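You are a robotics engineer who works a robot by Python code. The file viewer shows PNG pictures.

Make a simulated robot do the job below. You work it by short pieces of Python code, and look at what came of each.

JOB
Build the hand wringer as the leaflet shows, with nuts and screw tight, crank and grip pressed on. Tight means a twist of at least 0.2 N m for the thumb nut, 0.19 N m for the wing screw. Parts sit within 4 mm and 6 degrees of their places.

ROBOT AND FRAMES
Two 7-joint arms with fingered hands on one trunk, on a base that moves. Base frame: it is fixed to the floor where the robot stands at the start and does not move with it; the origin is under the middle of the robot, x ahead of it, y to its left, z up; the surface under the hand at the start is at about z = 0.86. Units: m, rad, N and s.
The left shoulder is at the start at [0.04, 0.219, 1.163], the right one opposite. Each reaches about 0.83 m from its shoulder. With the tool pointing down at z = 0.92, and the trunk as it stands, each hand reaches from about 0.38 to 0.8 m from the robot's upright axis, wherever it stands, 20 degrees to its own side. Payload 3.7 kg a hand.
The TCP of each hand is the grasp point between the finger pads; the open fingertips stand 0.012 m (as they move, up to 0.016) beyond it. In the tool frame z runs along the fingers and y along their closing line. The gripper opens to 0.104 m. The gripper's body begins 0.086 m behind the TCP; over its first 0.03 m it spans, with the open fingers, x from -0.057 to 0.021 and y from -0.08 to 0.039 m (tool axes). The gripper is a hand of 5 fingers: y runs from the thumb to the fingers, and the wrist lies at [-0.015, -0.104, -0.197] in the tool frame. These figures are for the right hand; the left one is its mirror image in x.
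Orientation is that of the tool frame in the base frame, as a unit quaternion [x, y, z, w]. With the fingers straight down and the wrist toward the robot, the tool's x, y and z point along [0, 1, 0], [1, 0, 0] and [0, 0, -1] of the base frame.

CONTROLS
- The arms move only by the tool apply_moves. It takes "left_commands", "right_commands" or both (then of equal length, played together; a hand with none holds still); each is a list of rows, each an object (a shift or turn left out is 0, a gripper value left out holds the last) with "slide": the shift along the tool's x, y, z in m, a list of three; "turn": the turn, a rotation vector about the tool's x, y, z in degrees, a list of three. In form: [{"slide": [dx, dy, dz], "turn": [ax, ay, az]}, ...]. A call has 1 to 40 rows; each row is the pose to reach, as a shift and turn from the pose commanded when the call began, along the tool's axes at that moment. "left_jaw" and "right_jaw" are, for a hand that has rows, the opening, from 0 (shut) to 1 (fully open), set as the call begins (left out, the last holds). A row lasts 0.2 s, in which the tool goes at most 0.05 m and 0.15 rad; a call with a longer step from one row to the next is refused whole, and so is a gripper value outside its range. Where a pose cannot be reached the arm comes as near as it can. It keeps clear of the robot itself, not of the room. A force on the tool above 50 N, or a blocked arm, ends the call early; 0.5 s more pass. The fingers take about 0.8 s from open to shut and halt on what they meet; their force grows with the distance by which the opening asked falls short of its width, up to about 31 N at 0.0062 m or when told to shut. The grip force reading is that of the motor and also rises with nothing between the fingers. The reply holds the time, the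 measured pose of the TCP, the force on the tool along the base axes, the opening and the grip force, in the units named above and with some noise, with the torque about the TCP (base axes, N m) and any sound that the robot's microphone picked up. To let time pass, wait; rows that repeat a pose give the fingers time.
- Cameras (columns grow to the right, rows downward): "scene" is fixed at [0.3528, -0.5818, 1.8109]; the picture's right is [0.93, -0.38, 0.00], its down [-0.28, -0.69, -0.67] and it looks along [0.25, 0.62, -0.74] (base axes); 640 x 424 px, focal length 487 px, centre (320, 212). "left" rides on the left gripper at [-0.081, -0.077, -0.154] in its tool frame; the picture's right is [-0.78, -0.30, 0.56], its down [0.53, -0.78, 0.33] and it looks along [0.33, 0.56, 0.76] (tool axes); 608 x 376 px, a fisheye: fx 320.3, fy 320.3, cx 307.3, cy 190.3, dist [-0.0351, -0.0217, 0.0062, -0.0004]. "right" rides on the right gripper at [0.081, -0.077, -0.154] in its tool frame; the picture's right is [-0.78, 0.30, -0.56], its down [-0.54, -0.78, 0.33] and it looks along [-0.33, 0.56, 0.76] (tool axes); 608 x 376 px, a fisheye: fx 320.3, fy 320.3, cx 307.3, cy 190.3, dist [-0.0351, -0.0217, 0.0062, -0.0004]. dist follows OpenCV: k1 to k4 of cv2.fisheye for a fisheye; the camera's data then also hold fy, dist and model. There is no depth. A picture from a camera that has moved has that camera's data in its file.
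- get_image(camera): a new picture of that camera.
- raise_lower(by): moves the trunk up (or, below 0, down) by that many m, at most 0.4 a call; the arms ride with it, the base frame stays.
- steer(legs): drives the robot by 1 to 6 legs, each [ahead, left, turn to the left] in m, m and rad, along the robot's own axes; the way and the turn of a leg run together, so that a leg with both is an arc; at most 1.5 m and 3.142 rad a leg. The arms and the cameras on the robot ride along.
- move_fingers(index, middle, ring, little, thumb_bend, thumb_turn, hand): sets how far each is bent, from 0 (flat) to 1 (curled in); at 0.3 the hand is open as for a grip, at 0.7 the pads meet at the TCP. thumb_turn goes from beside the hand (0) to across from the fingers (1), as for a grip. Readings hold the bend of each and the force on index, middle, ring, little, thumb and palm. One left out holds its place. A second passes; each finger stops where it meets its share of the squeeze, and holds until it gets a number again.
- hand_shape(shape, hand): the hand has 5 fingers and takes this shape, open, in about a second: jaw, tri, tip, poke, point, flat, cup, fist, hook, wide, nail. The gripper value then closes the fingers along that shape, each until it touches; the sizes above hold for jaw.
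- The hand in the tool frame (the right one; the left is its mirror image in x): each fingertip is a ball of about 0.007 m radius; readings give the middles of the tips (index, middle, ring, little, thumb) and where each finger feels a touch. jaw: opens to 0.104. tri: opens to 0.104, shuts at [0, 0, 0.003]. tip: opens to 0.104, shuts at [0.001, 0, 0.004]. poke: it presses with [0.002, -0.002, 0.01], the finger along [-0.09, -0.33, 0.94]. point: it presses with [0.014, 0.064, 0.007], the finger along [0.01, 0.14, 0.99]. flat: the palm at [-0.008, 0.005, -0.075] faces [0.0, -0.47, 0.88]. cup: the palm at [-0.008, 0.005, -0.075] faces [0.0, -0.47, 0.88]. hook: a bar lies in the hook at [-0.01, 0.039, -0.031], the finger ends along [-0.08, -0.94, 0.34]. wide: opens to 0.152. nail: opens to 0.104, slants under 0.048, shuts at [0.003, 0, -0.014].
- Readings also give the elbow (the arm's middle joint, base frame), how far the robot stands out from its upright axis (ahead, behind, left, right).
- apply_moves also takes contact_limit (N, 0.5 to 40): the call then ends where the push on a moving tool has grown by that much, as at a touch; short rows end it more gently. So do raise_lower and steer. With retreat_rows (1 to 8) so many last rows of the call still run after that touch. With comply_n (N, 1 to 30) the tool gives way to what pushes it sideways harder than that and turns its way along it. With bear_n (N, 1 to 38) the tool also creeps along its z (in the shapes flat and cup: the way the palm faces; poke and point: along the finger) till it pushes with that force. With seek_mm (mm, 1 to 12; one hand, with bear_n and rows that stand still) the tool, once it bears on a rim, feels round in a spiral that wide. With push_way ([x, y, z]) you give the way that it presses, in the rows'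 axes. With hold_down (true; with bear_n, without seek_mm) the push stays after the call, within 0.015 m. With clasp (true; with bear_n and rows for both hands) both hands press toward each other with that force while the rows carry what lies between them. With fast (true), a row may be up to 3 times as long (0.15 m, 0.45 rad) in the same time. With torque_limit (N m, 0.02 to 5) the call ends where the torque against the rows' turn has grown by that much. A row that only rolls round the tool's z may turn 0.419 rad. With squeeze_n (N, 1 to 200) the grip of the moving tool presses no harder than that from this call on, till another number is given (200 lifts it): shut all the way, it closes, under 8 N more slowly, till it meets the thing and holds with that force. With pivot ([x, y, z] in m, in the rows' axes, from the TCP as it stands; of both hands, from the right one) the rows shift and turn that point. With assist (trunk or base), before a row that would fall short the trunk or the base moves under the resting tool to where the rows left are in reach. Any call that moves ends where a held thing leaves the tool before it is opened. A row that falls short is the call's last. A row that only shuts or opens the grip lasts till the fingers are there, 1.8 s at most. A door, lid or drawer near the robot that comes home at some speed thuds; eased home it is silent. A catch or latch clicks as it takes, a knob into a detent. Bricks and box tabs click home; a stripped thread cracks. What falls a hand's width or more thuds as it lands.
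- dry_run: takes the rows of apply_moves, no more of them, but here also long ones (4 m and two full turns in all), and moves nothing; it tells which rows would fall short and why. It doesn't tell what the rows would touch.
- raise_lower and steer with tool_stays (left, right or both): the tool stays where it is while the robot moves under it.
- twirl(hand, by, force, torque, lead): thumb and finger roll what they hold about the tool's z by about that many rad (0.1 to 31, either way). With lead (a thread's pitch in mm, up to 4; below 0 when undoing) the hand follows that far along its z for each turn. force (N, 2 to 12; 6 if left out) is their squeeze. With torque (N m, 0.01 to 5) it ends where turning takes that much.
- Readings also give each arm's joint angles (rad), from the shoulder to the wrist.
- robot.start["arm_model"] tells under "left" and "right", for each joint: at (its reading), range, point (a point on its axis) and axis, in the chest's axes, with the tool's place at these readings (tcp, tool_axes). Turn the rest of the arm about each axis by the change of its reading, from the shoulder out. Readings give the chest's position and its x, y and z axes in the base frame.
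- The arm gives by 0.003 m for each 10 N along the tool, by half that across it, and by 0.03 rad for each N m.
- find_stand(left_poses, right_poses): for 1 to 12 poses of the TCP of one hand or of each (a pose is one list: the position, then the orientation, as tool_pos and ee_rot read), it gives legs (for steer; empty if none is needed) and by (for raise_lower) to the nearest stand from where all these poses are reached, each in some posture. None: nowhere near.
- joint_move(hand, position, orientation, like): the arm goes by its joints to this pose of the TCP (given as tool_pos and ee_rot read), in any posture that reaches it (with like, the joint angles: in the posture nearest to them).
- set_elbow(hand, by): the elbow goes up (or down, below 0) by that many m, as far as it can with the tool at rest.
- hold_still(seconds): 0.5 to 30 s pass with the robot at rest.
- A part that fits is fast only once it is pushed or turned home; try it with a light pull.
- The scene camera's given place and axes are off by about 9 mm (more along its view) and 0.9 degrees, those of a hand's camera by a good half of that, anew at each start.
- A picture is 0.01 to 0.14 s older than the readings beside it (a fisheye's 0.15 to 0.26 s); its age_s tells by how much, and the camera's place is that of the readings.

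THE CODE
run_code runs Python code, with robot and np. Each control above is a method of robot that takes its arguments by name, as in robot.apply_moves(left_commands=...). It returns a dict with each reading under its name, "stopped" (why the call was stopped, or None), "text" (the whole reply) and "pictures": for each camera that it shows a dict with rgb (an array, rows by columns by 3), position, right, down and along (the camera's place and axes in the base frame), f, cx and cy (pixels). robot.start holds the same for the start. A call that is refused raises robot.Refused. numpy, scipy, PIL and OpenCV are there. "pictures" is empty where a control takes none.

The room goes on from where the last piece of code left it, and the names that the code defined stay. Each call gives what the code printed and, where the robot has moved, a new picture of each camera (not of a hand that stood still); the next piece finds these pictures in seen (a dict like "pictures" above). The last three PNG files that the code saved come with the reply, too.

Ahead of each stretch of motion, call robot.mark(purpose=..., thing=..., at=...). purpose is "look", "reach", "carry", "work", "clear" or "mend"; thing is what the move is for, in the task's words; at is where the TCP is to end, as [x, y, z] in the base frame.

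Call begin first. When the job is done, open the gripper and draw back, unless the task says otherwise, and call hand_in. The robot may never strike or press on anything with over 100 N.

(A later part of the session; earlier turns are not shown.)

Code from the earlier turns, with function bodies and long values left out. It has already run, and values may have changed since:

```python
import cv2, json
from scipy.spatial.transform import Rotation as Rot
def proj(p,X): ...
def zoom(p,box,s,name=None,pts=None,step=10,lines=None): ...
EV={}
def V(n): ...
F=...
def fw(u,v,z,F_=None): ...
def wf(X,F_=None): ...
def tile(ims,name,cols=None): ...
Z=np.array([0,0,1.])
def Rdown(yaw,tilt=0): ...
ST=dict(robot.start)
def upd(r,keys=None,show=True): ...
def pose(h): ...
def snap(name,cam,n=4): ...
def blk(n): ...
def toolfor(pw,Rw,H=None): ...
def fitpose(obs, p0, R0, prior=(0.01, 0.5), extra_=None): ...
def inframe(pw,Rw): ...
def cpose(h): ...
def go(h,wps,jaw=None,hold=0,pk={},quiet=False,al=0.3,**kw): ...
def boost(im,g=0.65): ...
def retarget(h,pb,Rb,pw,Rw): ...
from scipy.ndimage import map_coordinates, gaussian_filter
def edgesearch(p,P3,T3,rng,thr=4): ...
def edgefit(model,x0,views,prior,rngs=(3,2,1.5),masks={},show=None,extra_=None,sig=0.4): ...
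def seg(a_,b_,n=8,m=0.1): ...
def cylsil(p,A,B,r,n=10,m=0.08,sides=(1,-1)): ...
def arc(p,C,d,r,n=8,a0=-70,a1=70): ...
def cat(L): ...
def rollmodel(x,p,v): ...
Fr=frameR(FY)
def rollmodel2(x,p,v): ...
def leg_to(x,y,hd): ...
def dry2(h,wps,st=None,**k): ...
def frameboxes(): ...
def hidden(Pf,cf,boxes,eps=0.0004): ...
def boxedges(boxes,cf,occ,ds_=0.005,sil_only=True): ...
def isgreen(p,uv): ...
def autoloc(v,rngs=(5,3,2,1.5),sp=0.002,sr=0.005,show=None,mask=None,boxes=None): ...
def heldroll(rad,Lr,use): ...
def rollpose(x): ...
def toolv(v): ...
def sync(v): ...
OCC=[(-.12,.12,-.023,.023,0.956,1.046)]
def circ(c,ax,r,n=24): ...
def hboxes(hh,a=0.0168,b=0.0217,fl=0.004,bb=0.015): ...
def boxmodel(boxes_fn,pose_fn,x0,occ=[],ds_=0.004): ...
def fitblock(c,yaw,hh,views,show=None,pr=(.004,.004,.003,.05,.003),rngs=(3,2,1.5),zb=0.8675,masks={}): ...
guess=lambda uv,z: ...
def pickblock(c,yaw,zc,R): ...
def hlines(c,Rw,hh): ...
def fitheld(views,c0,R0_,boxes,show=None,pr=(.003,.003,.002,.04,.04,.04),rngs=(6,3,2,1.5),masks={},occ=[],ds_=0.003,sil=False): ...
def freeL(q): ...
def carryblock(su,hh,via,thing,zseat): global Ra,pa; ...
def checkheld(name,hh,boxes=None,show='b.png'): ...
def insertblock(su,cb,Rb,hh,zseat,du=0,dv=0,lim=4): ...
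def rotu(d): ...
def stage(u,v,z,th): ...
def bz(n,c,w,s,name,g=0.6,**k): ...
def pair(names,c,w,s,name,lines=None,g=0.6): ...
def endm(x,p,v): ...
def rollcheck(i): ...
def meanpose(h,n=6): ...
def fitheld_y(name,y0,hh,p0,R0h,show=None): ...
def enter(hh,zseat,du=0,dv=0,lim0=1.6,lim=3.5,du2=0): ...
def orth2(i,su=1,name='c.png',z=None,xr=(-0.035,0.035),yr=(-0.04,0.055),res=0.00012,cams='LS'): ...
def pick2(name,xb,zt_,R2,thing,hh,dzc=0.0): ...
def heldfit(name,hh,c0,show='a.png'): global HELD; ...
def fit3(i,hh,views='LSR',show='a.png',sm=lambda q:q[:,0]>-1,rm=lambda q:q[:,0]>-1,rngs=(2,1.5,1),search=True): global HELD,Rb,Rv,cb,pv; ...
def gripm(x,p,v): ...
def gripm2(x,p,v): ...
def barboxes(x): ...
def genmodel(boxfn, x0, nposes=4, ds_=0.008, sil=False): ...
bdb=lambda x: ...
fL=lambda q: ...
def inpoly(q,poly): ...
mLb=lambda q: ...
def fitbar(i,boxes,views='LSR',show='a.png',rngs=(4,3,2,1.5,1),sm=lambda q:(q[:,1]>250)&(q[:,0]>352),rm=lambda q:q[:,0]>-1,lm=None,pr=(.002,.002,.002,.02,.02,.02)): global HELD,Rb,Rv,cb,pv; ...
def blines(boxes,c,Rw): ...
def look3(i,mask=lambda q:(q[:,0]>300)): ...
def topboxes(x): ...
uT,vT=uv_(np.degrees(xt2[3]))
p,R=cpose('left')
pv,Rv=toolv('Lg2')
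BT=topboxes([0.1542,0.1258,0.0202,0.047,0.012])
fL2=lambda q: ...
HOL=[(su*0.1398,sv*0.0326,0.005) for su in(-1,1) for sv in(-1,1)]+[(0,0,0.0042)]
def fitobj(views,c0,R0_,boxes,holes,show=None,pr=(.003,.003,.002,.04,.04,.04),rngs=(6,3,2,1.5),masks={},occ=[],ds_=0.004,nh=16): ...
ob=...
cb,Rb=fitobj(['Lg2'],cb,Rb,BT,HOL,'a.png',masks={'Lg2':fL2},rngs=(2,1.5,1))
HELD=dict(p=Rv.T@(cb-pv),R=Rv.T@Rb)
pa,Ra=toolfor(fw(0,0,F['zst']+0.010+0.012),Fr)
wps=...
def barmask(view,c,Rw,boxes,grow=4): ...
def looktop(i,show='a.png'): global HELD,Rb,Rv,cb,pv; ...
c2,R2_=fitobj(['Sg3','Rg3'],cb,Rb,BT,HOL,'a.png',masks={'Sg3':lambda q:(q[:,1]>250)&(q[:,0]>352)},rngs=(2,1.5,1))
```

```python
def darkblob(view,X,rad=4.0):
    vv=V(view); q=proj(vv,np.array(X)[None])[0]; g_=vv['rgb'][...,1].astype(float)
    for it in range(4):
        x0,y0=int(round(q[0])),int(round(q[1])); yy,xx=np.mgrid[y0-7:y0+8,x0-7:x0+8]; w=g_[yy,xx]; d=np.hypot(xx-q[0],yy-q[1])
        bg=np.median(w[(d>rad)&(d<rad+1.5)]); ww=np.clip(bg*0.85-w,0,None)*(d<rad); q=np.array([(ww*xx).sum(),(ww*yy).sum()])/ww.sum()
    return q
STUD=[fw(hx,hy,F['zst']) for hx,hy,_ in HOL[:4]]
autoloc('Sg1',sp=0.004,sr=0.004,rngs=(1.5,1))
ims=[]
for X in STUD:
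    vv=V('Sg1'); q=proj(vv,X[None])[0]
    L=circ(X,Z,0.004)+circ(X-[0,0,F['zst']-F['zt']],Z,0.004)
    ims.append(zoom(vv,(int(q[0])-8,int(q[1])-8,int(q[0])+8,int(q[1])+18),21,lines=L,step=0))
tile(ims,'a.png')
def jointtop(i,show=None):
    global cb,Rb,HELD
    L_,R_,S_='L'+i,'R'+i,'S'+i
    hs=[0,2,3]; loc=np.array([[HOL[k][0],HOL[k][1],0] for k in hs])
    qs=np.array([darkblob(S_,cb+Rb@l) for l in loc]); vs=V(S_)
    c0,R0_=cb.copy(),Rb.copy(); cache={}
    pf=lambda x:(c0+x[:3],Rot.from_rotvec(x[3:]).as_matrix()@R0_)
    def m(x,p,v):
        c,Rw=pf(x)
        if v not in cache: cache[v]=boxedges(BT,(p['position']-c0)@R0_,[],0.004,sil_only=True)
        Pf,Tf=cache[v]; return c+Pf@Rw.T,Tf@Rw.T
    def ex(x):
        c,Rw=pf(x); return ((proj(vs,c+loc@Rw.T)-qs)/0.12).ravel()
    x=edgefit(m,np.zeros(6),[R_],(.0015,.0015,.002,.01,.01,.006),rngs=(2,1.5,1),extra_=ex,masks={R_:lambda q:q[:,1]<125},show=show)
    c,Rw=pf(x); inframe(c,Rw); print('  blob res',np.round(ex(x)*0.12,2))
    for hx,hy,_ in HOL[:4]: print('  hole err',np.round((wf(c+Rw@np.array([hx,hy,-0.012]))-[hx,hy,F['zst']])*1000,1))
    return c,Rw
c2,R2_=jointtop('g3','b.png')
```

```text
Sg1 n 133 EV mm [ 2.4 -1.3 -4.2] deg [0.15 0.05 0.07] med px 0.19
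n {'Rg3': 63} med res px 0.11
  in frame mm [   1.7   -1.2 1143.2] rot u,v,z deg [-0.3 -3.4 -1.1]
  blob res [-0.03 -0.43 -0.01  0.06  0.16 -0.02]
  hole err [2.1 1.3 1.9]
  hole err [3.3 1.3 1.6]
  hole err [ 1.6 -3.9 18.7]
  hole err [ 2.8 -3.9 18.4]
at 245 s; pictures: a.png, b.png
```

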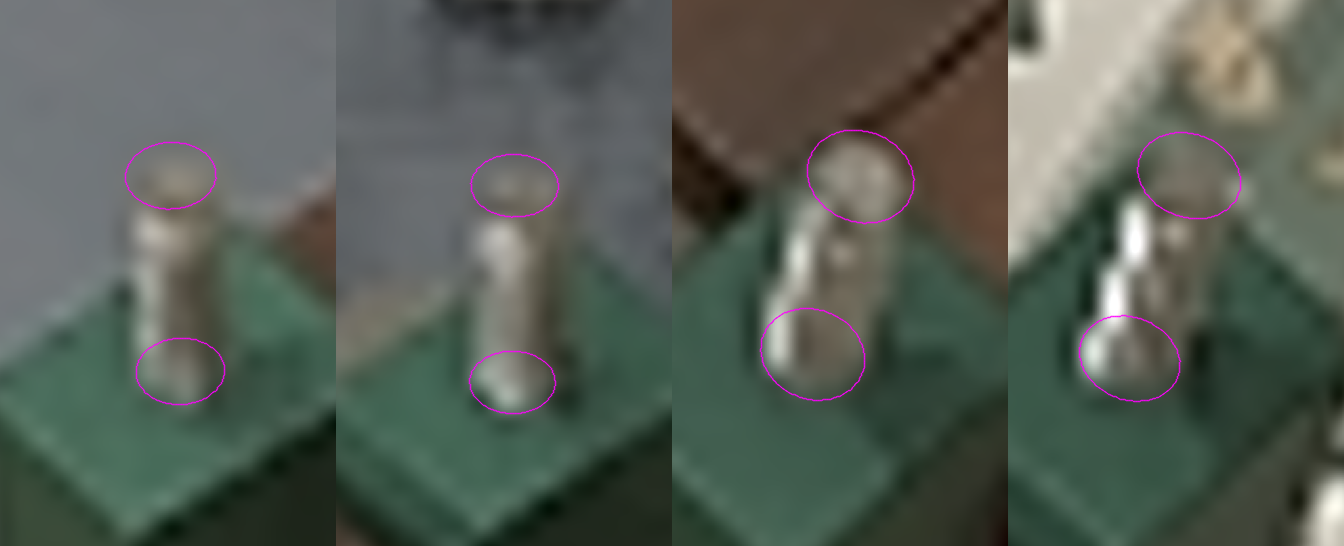

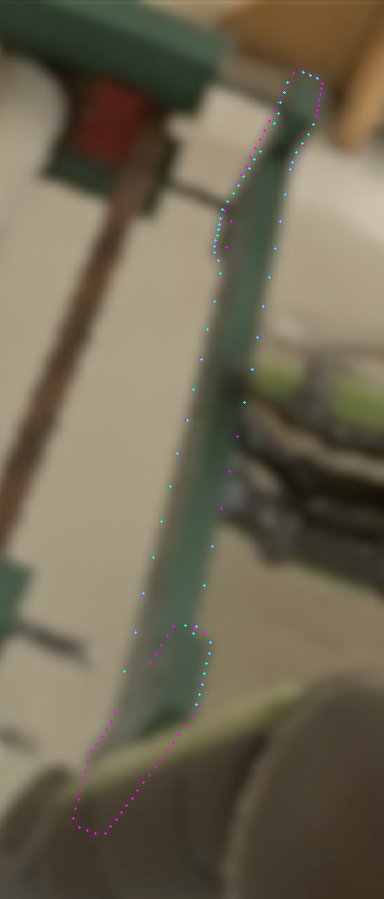

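```python
pt_,Rt_=retarget('left',c2,R2_,fw(0,0,F['zst']+0.0035+0.012),Fr)
r=go('left',[(pt_,Rt_)],hold=3,al=0,pk=dict(vmax=0.004,wmax=0.02))
looktop('g4'); c2,R2_=jointtop('g4','a.png')
```

```text
>> left_mean force: [-0.1, -0.52, -4.94] | left_touch: [[-0.006, 0.0191, 0.0038], [0.01, 0.0182, 0.0035], [0.0283, 0.018, 0.0054], -, [-0.001, -0.0209, 0.0032]] | right_mean force: [0.2, -0.34, -0.06] | left joints allow a turn about the tool's z of: [2.967, -1.396]
left t 246.6 p [0.6281, -0.103, 1.1378] F [0.8, 0.3, -4.4] M [-0.02, 0.02, 0.0] w 0.0262 ff [17.3, 10.3, 3.3, 0.0, 29.6, 0.1] q [2.185, 0.475, -1.805, 1.731, 1.503, -1.766, 1.766]
  err mm [1.3 1.5 0.2] deg [-0.22 -0.05 -0.27]
n {'Lg4': 53} med res px 0.23
Lg4 n 42 EV mm [-3.9  1.8 -1.1] deg [-0.03 -0.35  0.05] med px 0.22
  in frame mm [  -2.     1.  1135.8] rot u,v,z deg [-0.2  1.5  0.4]
Rg4 n 93 EV mm [-2.3  1.   0.2] deg [ 0.03  0.01 -0.18] med px 0.18
Sg4 n 107 EV mm [ 2.2 -0.3 -3.9] deg [0.08 0.02 0.11] med px 0.21
[ 1.4 -0.1  1.6] 2.1
 hole err [-2.1 -0.   6.5]
 hole err [-2.5 -0.   6.3]
 hole err [-2.2  2.  -0.8]
 hole err [-2.6  2.  -1.1]
n {'Rg4': 13} med res px 0.37
  in frame mm [  -4.5    7.3 1136.5] rot u,v,z deg [0.6 0.7 0. ]
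  blob res [-0.04 -0.01  0.03 -0.03  0.01  0.06]
  hole err [-4.6  7.3  4.7]
  hole err [-4.6  7.3  5.4]
  hole err [-4.6  7.4  1.5]
  hole err [-4.6  7.4  2.2]
at 247 s; pictures: scene, left, b.png, a.png
```

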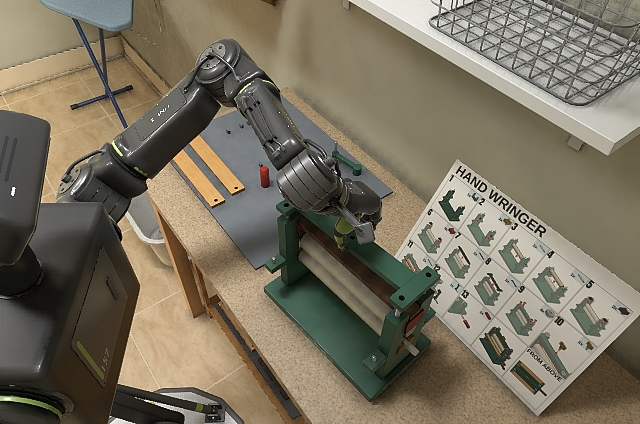

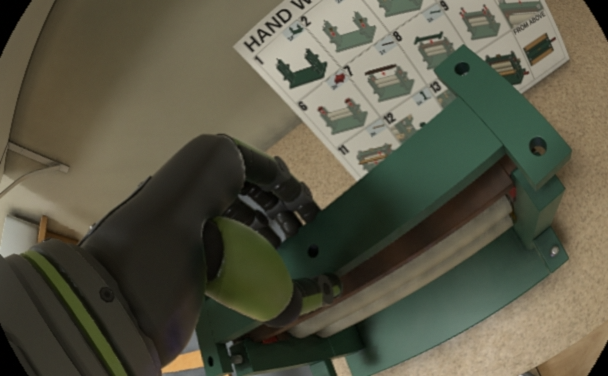

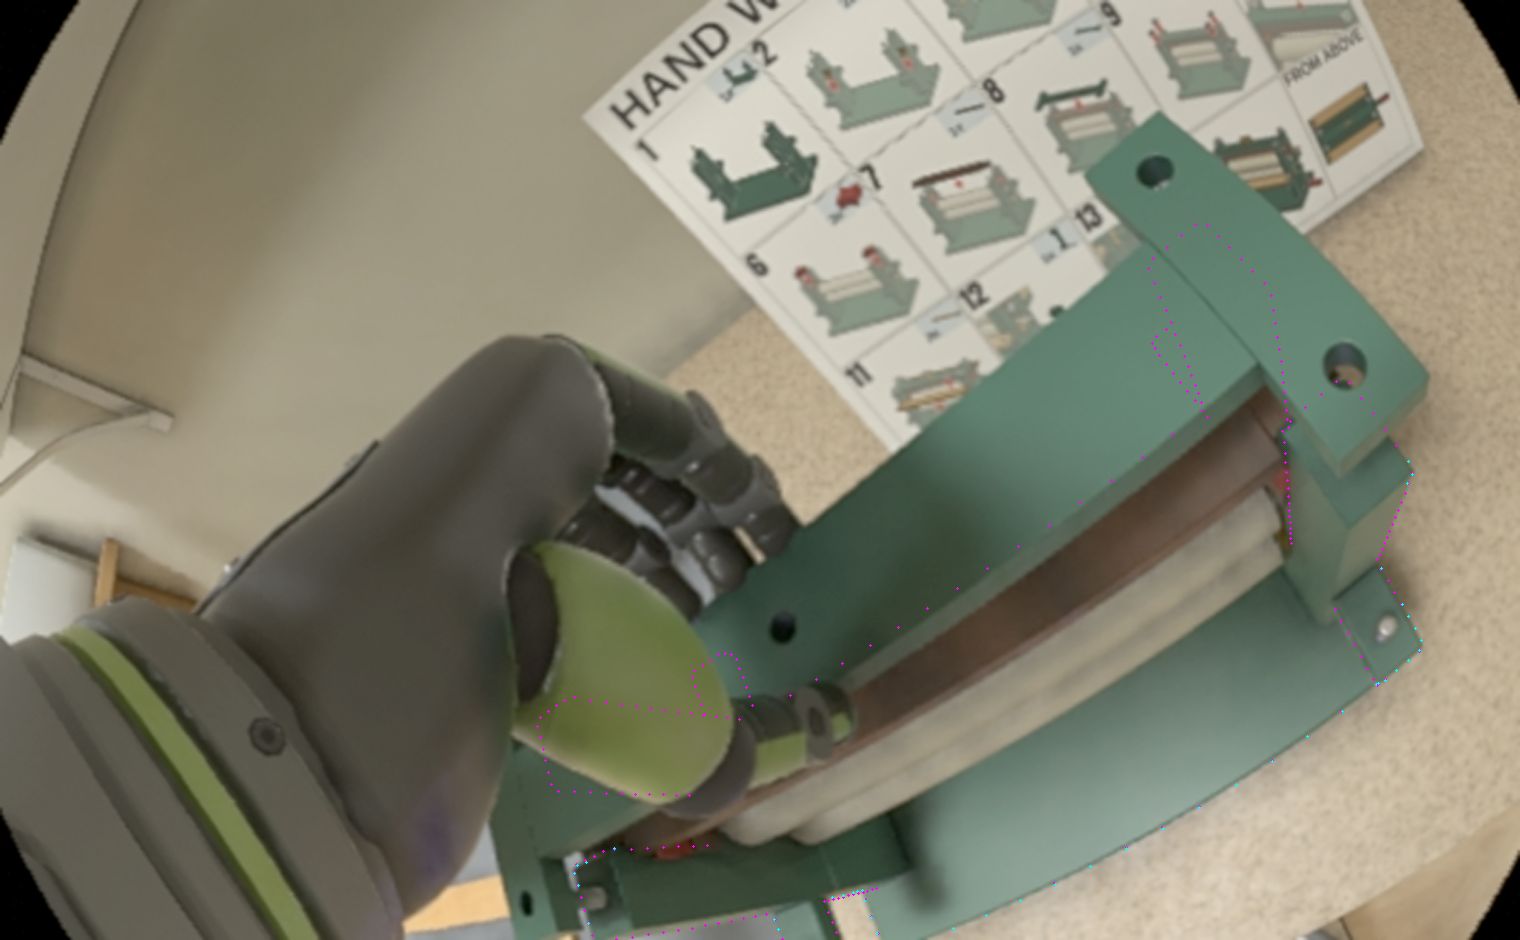

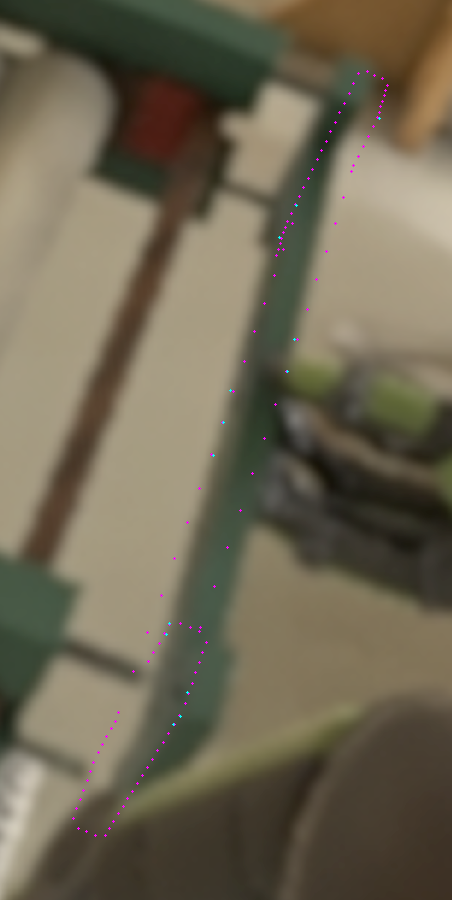

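```python
def findholes(L_,guess):
    # centre of each hole's rim by a local circle search on the gradient picture
    vv=V(L_); g_=vv['rgb'].astype(float); G=np.sqrt(sum(cv2.Sobel(g_[...,k],cv2.CV_64F,1,0)**2+cv2.Sobel(g_[...,k],cv2.CV_64F,0,1)**2 for k in range(3)))
    c,Rw=guess; out=[]; t=np.linspace(0,2*np.pi,24,endpoint=False)
    gr=g_[...,1]-0.5*(g_[...,0]+g_[...,2])   # greenness
    for k in [0,2,3,4]:
        hx,hy,hr_=HOL[k]; q0=proj(vv,(c+Rw@np.array([hx,hy,0]))[None])[0]
        ring=lambda rr:proj(vv,c+np.stack([hx+rr*np.cos(t),hy+rr*np.sin(t),0*t],1)@Rw.T)
        qi,qo=ring(hr_*0.75),ring(hr_*1.3); best=(-1e9,)
        for dx in np.arange(-14,14.1,0.5):
            for dy in np.arange(-14,14.1,0.5):
                s_=(map_coordinates(gr,[qo[:,1]+dy,qo[:,0]+dx],order=1,mode='nearest')-map_coordinates(gr,[qi[:,1]+dy,qi[:,0]+dx],order=1,mode='nearest')); s_=s_.mean()-0.5*s_.std()
                if s_>best[0]: best=(s_,dx,dy)
        out.append((L_,(0,0),1,(hx,hy,0),q0+best[1:]))
    return out
def looktop(i,show='a.png',take=True):
    global cb,Rb,pv,Rv,HELD,c2,R2_
    L_,R_,S_='L'+i,'R'+i,'S'+i
    if take: snap(L_,'left'); snap(R_,'right',6); snap(S_,'scene',6)
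    EV[R_]=EV['Rb11'].copy(); EV[S_]=EV['Sf1'].copy(); EV.pop(L_,None)
    pv,Rv=toolv(L_); cb,Rb=pv+Rv@HELD['p'],Rv@HELD['R']
    ob=findholes(L_,(cb,Rb)); print([np.round(o[4],1).tolist() for o in ob]); cb,Rb=fitpose(ob,cb,Rb,prior=(0.004,0.1))
    cb,Rb=fitobj([L_],cb,Rb,BT,HOL,show,masks={L_:fL2},rngs=(2,1.5,1)); HELD=dict(p=Rv.T@(cb-pv),R=Rv.T@Rb)
    bm=barmask(L_,cb,Rb,BT); autoloc(L_,mask=lambda q:mLb(q)&bm(q))
    pv,Rv=toolv(L_); cb,Rb=pv+Rv@HELD['p'],Rv@HELD['R']; inframe(cb,Rb)
    bm=barmask(R_,cb,Rb,BT,2); autoloc(R_,mask=bm); bm=barmask(S_,cb,Rb,BT,2); autoloc(S_,sp=0.004,sr=0.004,rngs=(1.5,1),mask=bm)
    print('in hand',np.round(HELD['p']*1000,1),'yaw',np.round(np.degrees(np.arcsin(HELD['R'][1,0])),2),'pitch',np.round(np.degrees(np.arcsin(HELD['R'][2,0])),2))
    for hx,hy,_ in HOL[:4]: print(' hole err',np.round((wf(cb+Rb@np.array([hx,hy,-0.012]))-[hx,hy,F['zst']])*1000,1))
    c2,R2_=jointtop(i,'b.png')
looktop('g4',take=False)
pair(['Sg3','Sg4'],fw(-0.14,-0.03,1.12),16,20,'c.png')
```

```text
[[210.4, 361.6], [537.5, 145.5], [461.5, 68.3], [313.1, 250.2]]
res [-0.2 -0.1 -0.6 -0.   0.4 -0.4  0.3  0.4]
n {'Lg4': 141} med res px 0.16
Lg4 n 49 EV mm [-8.3  2.7  0. ] deg [-0.15 -1.07  0.47] med px 0.27
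  in frame mm [  -4.3   -1.5 1136.5] rot u,v,z deg [ 0.2 -3.6  0.8]
Rg4 n 93 EV mm [-2.3  1.   0.2] deg [ 0.03  0.01 -0.18] med px 0.18
Sg4 n 107 EV mm [ 2.3 -0.4 -4.2] deg [0.09 0.02 0.12] med px 0.22
in hand [1.7 0.2 2.2] yaw 2.12 pitch -6.75
 hole err [-2.8 -3.5 -5.4]
 hole err [-3.7 -3.5 -5.2]
 hole err [-3.3  0.6 12.3]
 hole err [-4.3  0.5 12.4]
n {'Rg4': 67} med res px 0.16
  in frame mm [  -1.5    1.2 1136.4] rot u,v,z deg [-0.1 -2.9  0.3]
  blob res [-0.05 -0.94 -0.05  0.03  0.08 -0.03]
  hole err [-0.6  0.6 -3.8]
  hole err [-0.8  0.6 -3.9]
  hole err [-0.9  1.8 10.6]
  hole err [-1.2  1.8 10.5]
at 247 s; pictures: a.png, b.png, c.png
```

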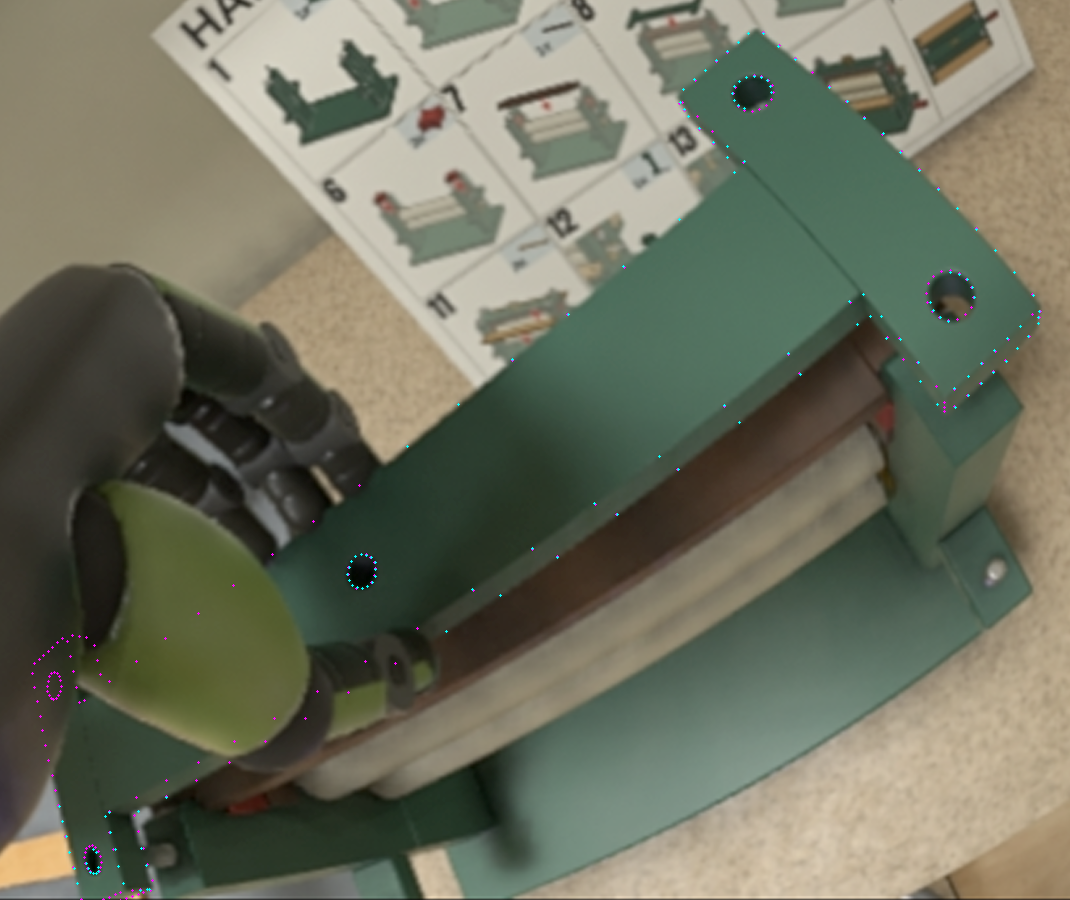

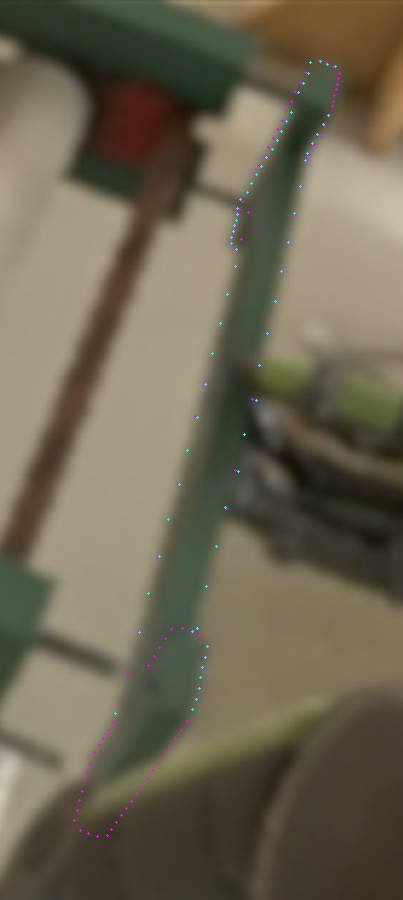

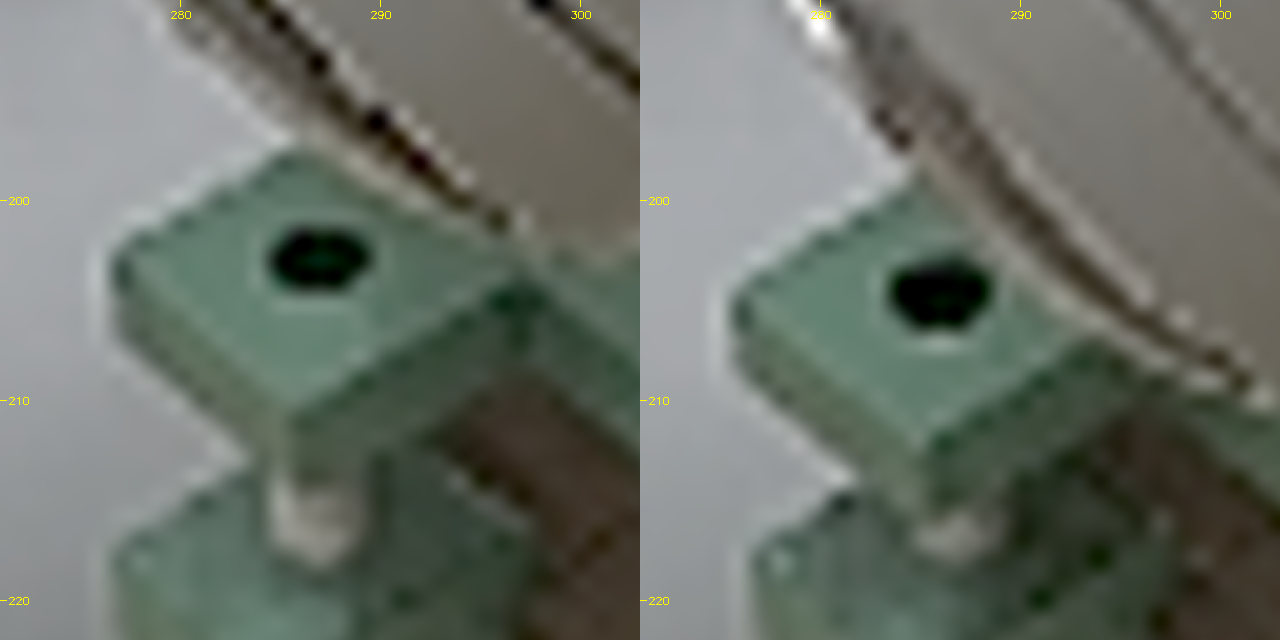

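```python
p,R=cpose('left'); D=Rot.from_rotvec(Z*np.radians(-0.3)).as_matrix()
p1=p-0.0008*Fr[:,1]+0.0008*Fr[:,0]-[0,0,0.002]
z0=ST['left_tool_pos'][2]
r=go('left',[(p1,D@R),(p1-[0,0,0.030],D@R)],pk=dict(vmax=0.003,blend=0,ease=False),contact_limit=3.0,al=0)
print('centre top z',c2[2]+ST['left_tool_pos'][2]-z0)
looktop('g5')
```

```text
STOPPED: stopped in row 11 (left hand): the force on the tool changed by as much as was asked; the commanded pose now lies on the row's line, as far along as the tool got
  >> left_touch: [[-0.0069, 0.0186, 0.0042], [0.0102, 0.0181, 0.0041], [0.0283, 0.018, 0.0049], -, [-0.0013, -0.0212, 0.0029]] | left joints allow a turn about the tool's z of: [3.142, -1.571] | stopped in row 11 (left hand): the force on the tool changed by as much as was asked; the commanded pose now lies on the row's line, as far along as the tool got
left t 249.4 p [0.6282, -0.105, 1.1102] F [0.0, 0.2, -3.0] M [0.24, -0.01, 0.01] w 0.0259 ff [16.3, 10.4, 10.7, 0.0, 29.6, 0.0] q [2.149, 0.473, -1.838, 1.766, 1.477, -1.733, 1.81]
  err mm [1.9 0.6 4.6] deg [0.26 0.02 0.12]
centre top z 1.1087597953293593
[[204.7, 361.6], [538.8, 148.9], [465.3, 74.3], [313.6, 250.6]]
res [-0.1 -0.  -0.6  0.   0.5 -0.3  0.1  0.3]
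n {'Lg5': 122} med res px 0.14
Lg5 n 30 EV mm [-3.7  0.4  0.4] deg [ 0.11 -0.12  0.  ] med px 0.16
  in frame mm [  -0.9    0.9 1109. ] rot u,v,z deg [-0.7 -0.   0.3]
Rg5 n 72 EV mm [-1.   1.1  1.5] deg [ 0.08 -0.06 -0.06] med px 0.18
Sg5 n 104 EV mm [ 2.   0.1 -2.8] deg [0.04 0.02 0.09] med px 0.21
in hand [1.6 0.1 2.9] yaw 2.09 pitch -4.18
 hole err [ -0.7   0.1 -23.6]
 hole err [ -1.    0.1 -24.4]
 hole err [ -0.7   1.4 -23.6]
 hole err [ -1.    1.4 -24.4]
n {'Rg5': 67} med res px 0.24
  in frame mm [   2.    -0.6 1110.8] rot u,v,z deg [-0.   0.3  0.1]
  blob res [-0.01  0.6  -1.29 -0.67 -0.   -0.  ]
  hole err [  2.   -0.9 -21.5]
  hole err [  1.9  -0.9 -21.6]
  hole err [  2.   -0.3 -22.9]
  hole err [  1.9  -0.3 -22.9]
at 249 s; pictures: scene, left, a.png, b.png
```

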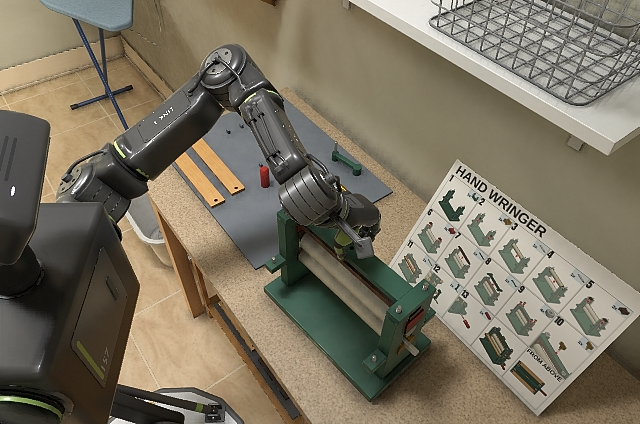

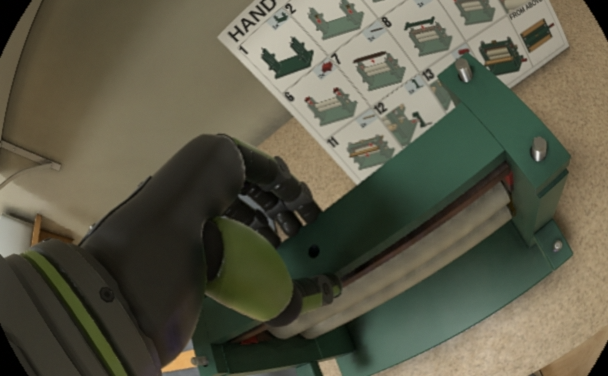

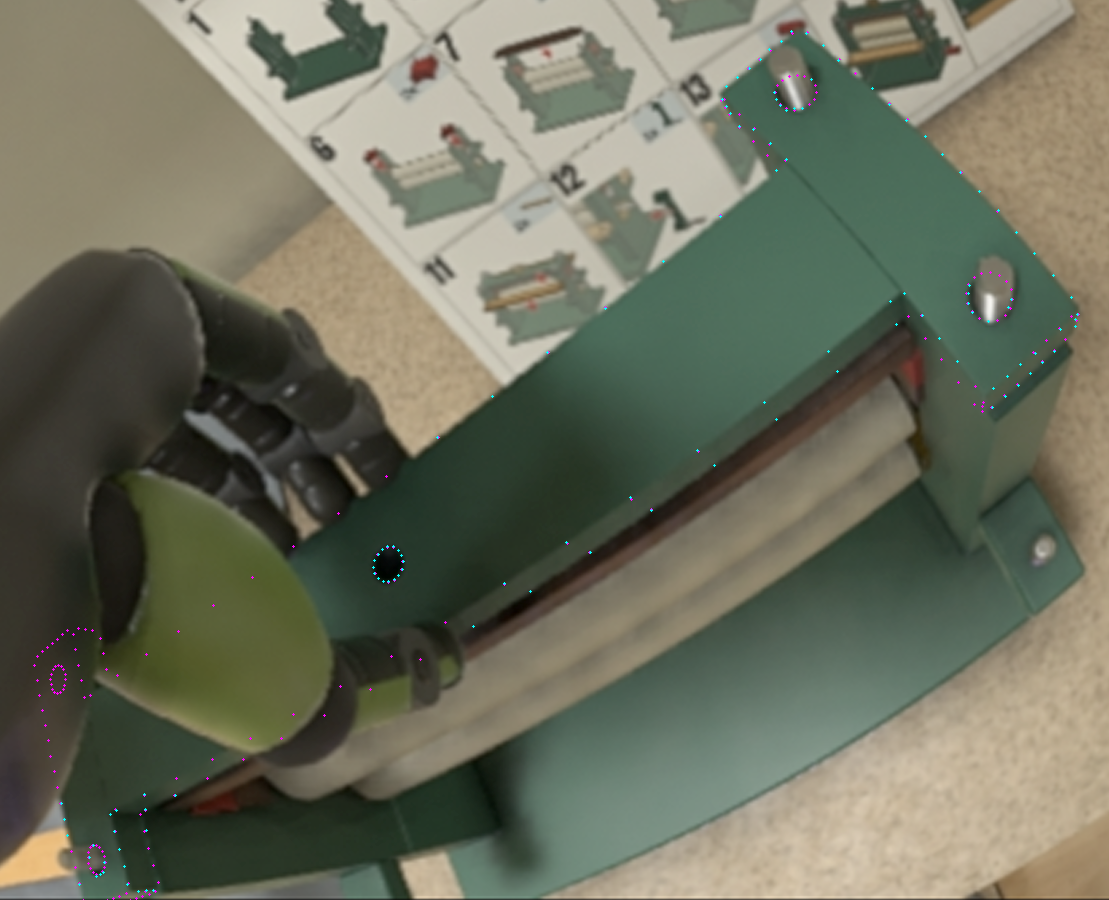

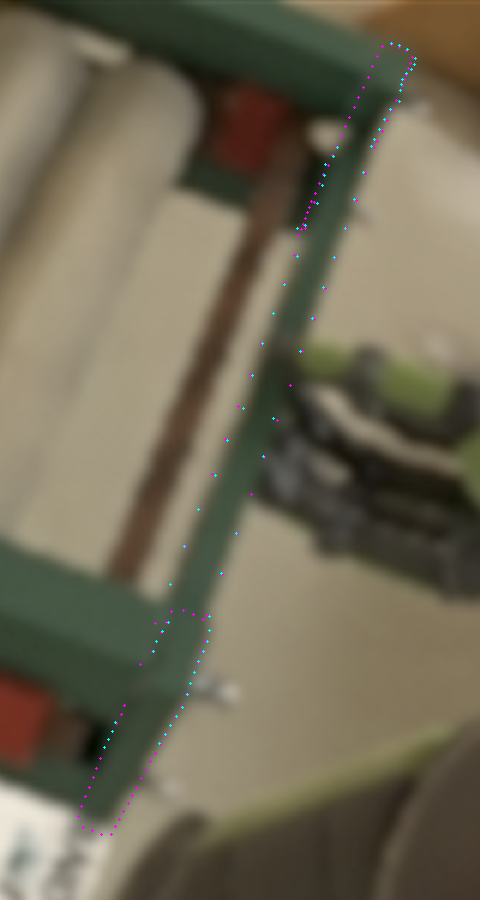

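```python
p,R=cpose('left')
r=go('left',[(p-[0,0,0.003],R)],al=0)
NUT={'A':[0.6671,0.2826],'B':[0.7206,0.2956],'C':[0.7338,0.2423],'D':[0.6802,0.2293]}
ims=[]
for n,k in [('Lf1','A'),('Ld2','D'),('Ld1','A')]:
    vv=dict(V(n)); vv['rgb']=boost(vv['rgb'],0.7); q=proj(vv,np.array([[*NUT[k],0.877]]))[0]
    L=circ(np.array([*NUT[k],0.8834]),Z,0.013)+circ(np.array([*NUT[k],0.868]),Z,0.013)
    ims.append(zoom(vv,(int(q[0])-30,int(q[1])-30,int(q[0])+30,int(q[1])+30),8,lines=L,step=0))
tile(ims,'a.png')
ims=[]
for n in ['R3','R4','L4','L5']:
    vv=dict(V(n)); vv['rgb']=boost(vv['rgb'],0.7); q=proj(vv,np.array([[0.70,0.26,0.877]]))[0]; print(n,q)
    ims.append(zoom(vv,(int(q[0])-45,int(q[1])-45,int(q[0])+45,int(q[1])+45),4,step=0))
tile(ims,'b.png')
```

```text
>> left_touch: [[-0.0069, 0.019, 0.0041], [0.0097, 0.0186, 0.0044], [0.0279, 0.0173, 0.0051], -, [-0.0013, -0.0207, 0.0025]] | left joints allow a turn about the tool's z of: [3.142, -1.571]
left t 249.9 p [0.627, -0.1053, 1.1089] F [-0.8, -0.3, 0.3] M [0.42, -0.1, -0.06] w 0.0259 ff [15.9, 10.0, 14.1, 0.0, 29.7, 0.0] q [2.147, 0.471, -1.84, 1.77, 1.471, -1.733, 1.813]
  err mm [-1.2 -0.3  1.7] deg [ 0.25 -0.04 -0.1 ]
R3 [276.5206 279.4896]
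R4 [276.0154 284.1023]
L4 [368.4641 280.4795]
L5 [345.295  288.0011]
at 250 s; pictures: scene, a.png, b.png
```

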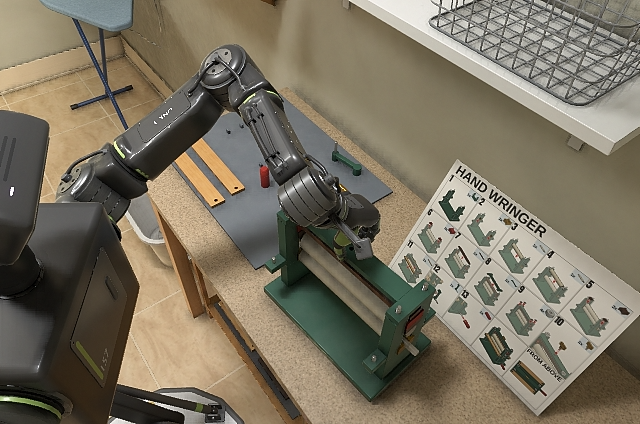

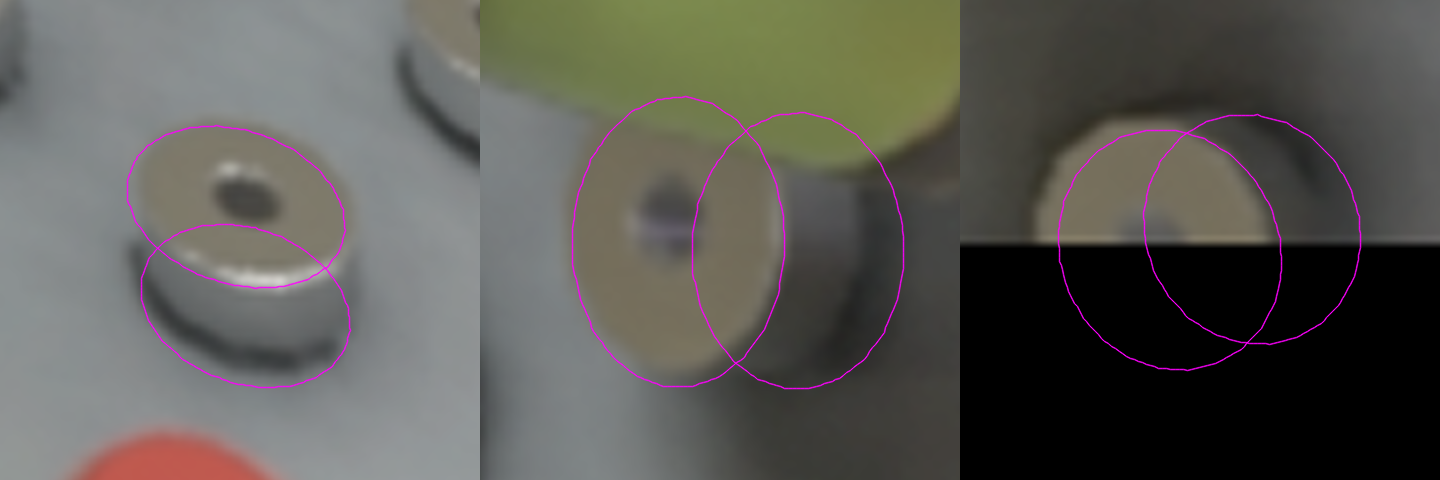

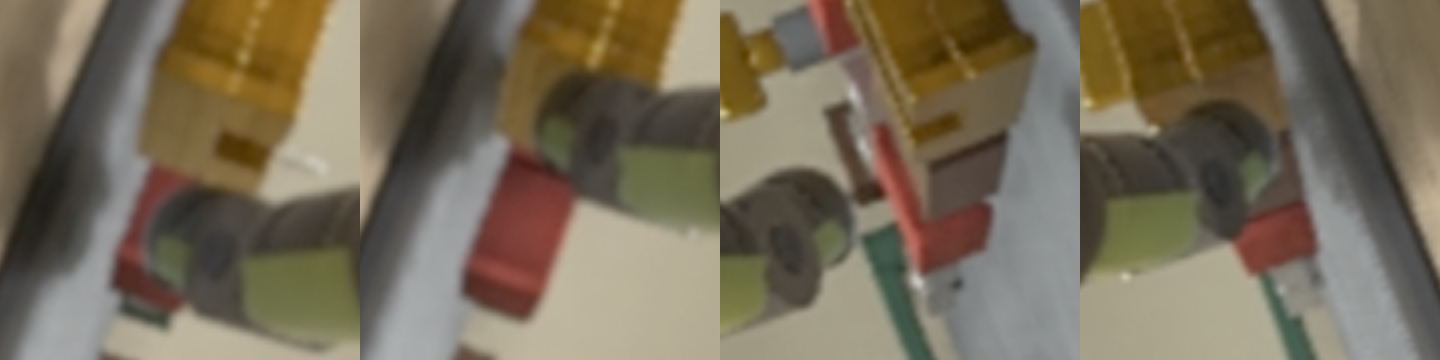

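```python
p,R=cpose('left')
robot.mark(purpose='clear',thing='green top bar',at=[float(t) for t in p+[0,0,0.06]])
r=go('left',[(p+[0,0,0.001],R)],jaw=0.55,hold=1,al=0,quiet=True,squeeze_n=200); print(ST['left_finger forces'])
Rn=Rdown(-30,0); gN=np.array([*NUT['D'],0.881]); hov=gN+[0,0,0.045]
wps=[(p+[0,0,0.06],R),(np.array([0.655,0.10,1.165]),Rn),(hov+[0,0,0.11],Rn),(hov,Rn)]
d=dry2('left',wps+[(gN,Rn)],blend=0.05,vmax=0.047); print(d)
if 'every' in d:
    robot.mark(purpose='reach',thing='first thumb nut',at=[float(t) for t in gN])
    r=go('left',wps,pk=dict(blend=0.05,vmax=0.047))
    r=upd(robot.hand_shape(shape='tip',hand='left')); print(ST['left_fingertips'])
    snap('Lh1','left'); snap('Sh1','scene',6); EV['Sh1']=EV['Sf1'].copy(); snap('Rh1','right',6); EV['Rh1']=EV['Rb11'].copy()
    bm=barmask('Rh1',fw(0,0,1.107),Fr,BT,2); autoloc('Rh1',mask=bm)
    cbs,Rbs=fitobj(['Sh1','Rh1'],fw(0,0,1.107),Fr,BT,HOL,'b.png',rngs=(2,1.5,1)); inframe(cbs,Rbs)
```

```text
>> left joints allow a turn about the tool's z of: [3.142, -1.571]
[0.1, 0.0, 0.1, 0.0, 0.0, 0.0]
every row is in reach
  >> left joints allow a turn about the tool's z of: [2.793, -2.967]
left t 254.5 p [0.6798, 0.2289, 0.926] F [-0.2, 0.2, 0.2] M [-0.02, 0.02, -0.01] w 0.0571 ff [0.1, 0.1, 0.0, 0.0, 0.1, 0.1] q [1.801, 1.655, -1.925, 1.829, 1.517, -0.808, 0.012]
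  err mm [-0.4 -0.4  0. ] deg [-0.21  0.14 -0.25]
[[0.0, 0.0574, 0.0022], [0.0089, -0.003, -0.044], [0.0257, -0.0066, -0.0522], [0.0363, -0.0092, -0.0572], [0.0002, -0.0592, 0.0013]]
Rh1 n 78 EV mm [-0.5  2.2  6.4] deg [-0.17  0.48 -0.09] med px 0.19
n {'Sh1': 82, 'Rh1': 77} med res px 0.17
  in frame mm [   0.6   -1.3 1108.4] rot u,v,z deg [0.5 0.1 0.2]
at 257 s; pictures: scene, left, b.png
```

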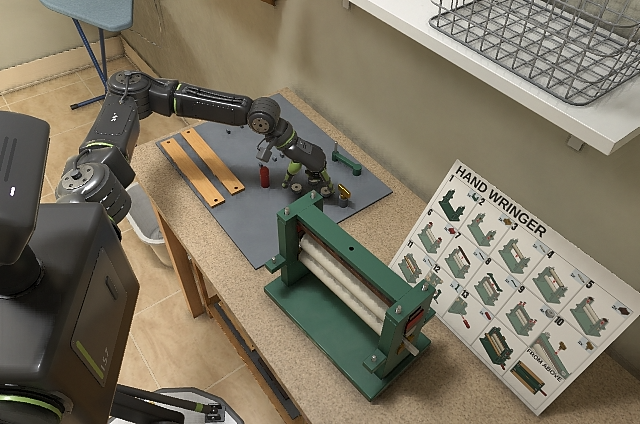

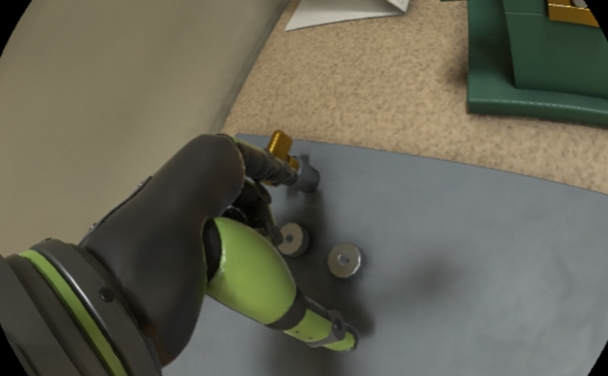

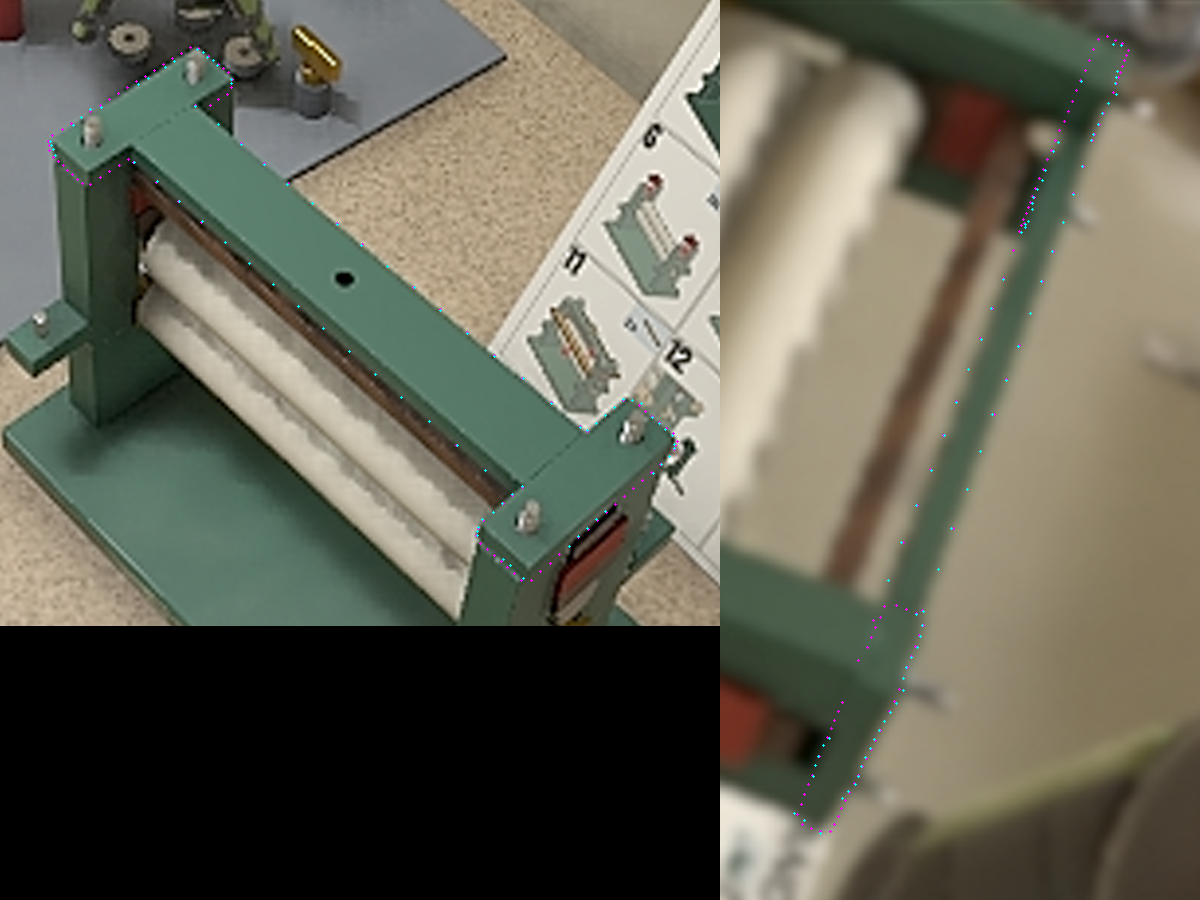

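```python
_fb0=frameboxes
def frameboxes():
    return _fb0()+[(b_[0],b_[1],b_[2],b_[3],F['zt'],F['zt']+0.012) for b_ in BT]
OCC=OCC+[(-0.155,0.155,-0.02,0.02,1.075,1.087)]
def nutmodel(x,p,v):  # x: cx,cy,ztop,r,h,rh, tiltx, tilty
    c=np.array(x[:3]); ax=np.array([x[6],x[7],1.]); ax/=np.linalg.norm(ax); e1=np.cross([0,1,0],ax); e1/=np.linalg.norm(e1); e2=np.cross(ax,e1)
    t=np.linspace(0,2*np.pi,28,endpoint=False)[:,None]; ring=np.cos(t)*e1+np.sin(t)*e2; tg=-np.sin(t)*e1+np.cos(t)*e2
    return cat([(c+x[3]*ring,tg),(c+x[5]*ring[::2],tg[::2]),arc(p,c-ax*x[4],ax,x[3],10,-75,75)])
def fitnut(view,c,show='a.png',pr=(.004,.004,.002,.0005,.002,.0007,1e-4,1e-4),rngs=(5,3,2,1.5,1),mask=None,x0=None,ground=True):
    x0=x0 if x0 is not None else [*c,NR,NH,0.0042,0,0]
    views=view if isinstance(view,list) else [view]
    x=edgefit(nutmodel,x0,views,pr,rngs=rngs,show=show,extra_=(lambda y:(y[2]-y[4]-0.868)/0.0005) if ground else None,masks=mask or {})
    print(np.round(x[:6]*1000,1),np.round(np.degrees(x[6:]),1)); return x
NR,NH=0.0133,0.013
xn=fitnut('Lh1',[*NUT['D'],0.881],pr=(.004,.004,.003,.001,.003,.001,1e-4,1e-4))
pv,Rv=toolv('Lh1'); print(Rv.T@(xn[:3]-pv)*1000)
```

```text
n {'Lh1': 35} med res px 0.19
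[682.9 230.8 881.2  13.7  13.1   4.8] [0. 0.]
[ 2.1143  1.8955 45.364 ]
at 257 s; pictures: a.png
```

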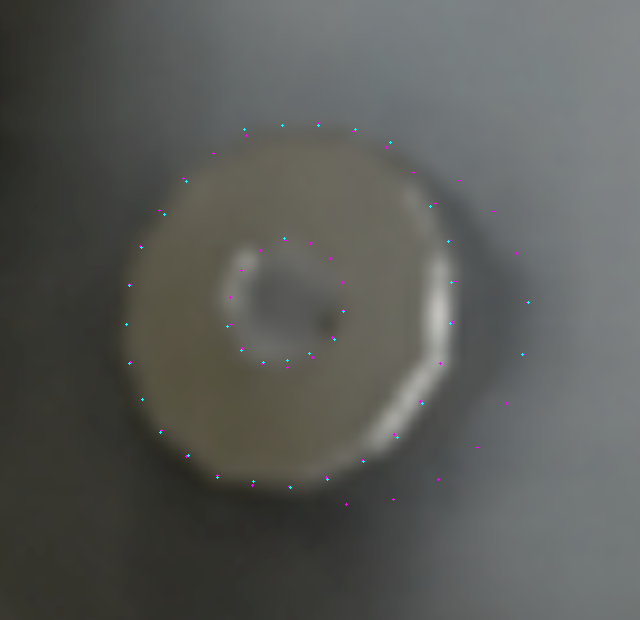

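```python
NR,NH=0.0136,0.013
def downnut(name,xn,Rn,zt_=0.8808,jaw=0.38):
    pv,Rv=toolv(name); pm=0.5*(pv+pose('left')[0]); g_=np.array([xn[0],xn[1],zt_])+0.0003*Rn[:,0]
    w=retarget('left',pm,Rv,g_,Rn)
    return go('left',[(w[0]+[0,0,0.018],w[1]),w],pk=dict(vmax=0.009,blend=0),jaw=jaw,al=0,hold=1)
r=downnut('Lh1',xn,Rn)
snap('Lh2','left'); xn2=fitnut('Lh2',xn[:3],mask={'Lh2':freeL}); pv,Rv=toolv('Lh2'); print(Rv.T@(xn2[:3]-pv)*1000,ST['left_fingertips'])
```

```text
>> left_touch: [[-0.0027, 0.0287, 0.0119], -, -, -, [-0.003, -0.032, 0.012]] | left joints allow a turn about the tool's z of: [2.793, -2.967]
left t 260.7 p [0.6826, 0.2296, 0.8803] F [-1.0, 0.4, 2.3] M [0.0, 0.0, -0.03] w 0.0378 ff [1.4, 0.0, 0.0, 0.1, 1.1, 0.1] q [1.709, 1.613, -1.991, 1.784, 1.492, -0.649, 0.026]
  err mm [-0.4 -1.2 -0.5] deg [-0.51  0.27  0.  ]
n {'Lh2': 29} med res px 0.26
[683.2 231.5 879.9  13.8  11.8   2.7] [-0. -0.]
[1.2096 1.2782 2.3533] [[-0.0003, 0.0261, 0.0039], [0.0087, -0.0046, -0.0476], [0.0244, -0.0075, -0.0565], [0.0363, -0.008, -0.0614], [0.0, -0.0284, 0.0035]]
at 261 s; pictures: scene, left, a.png
```

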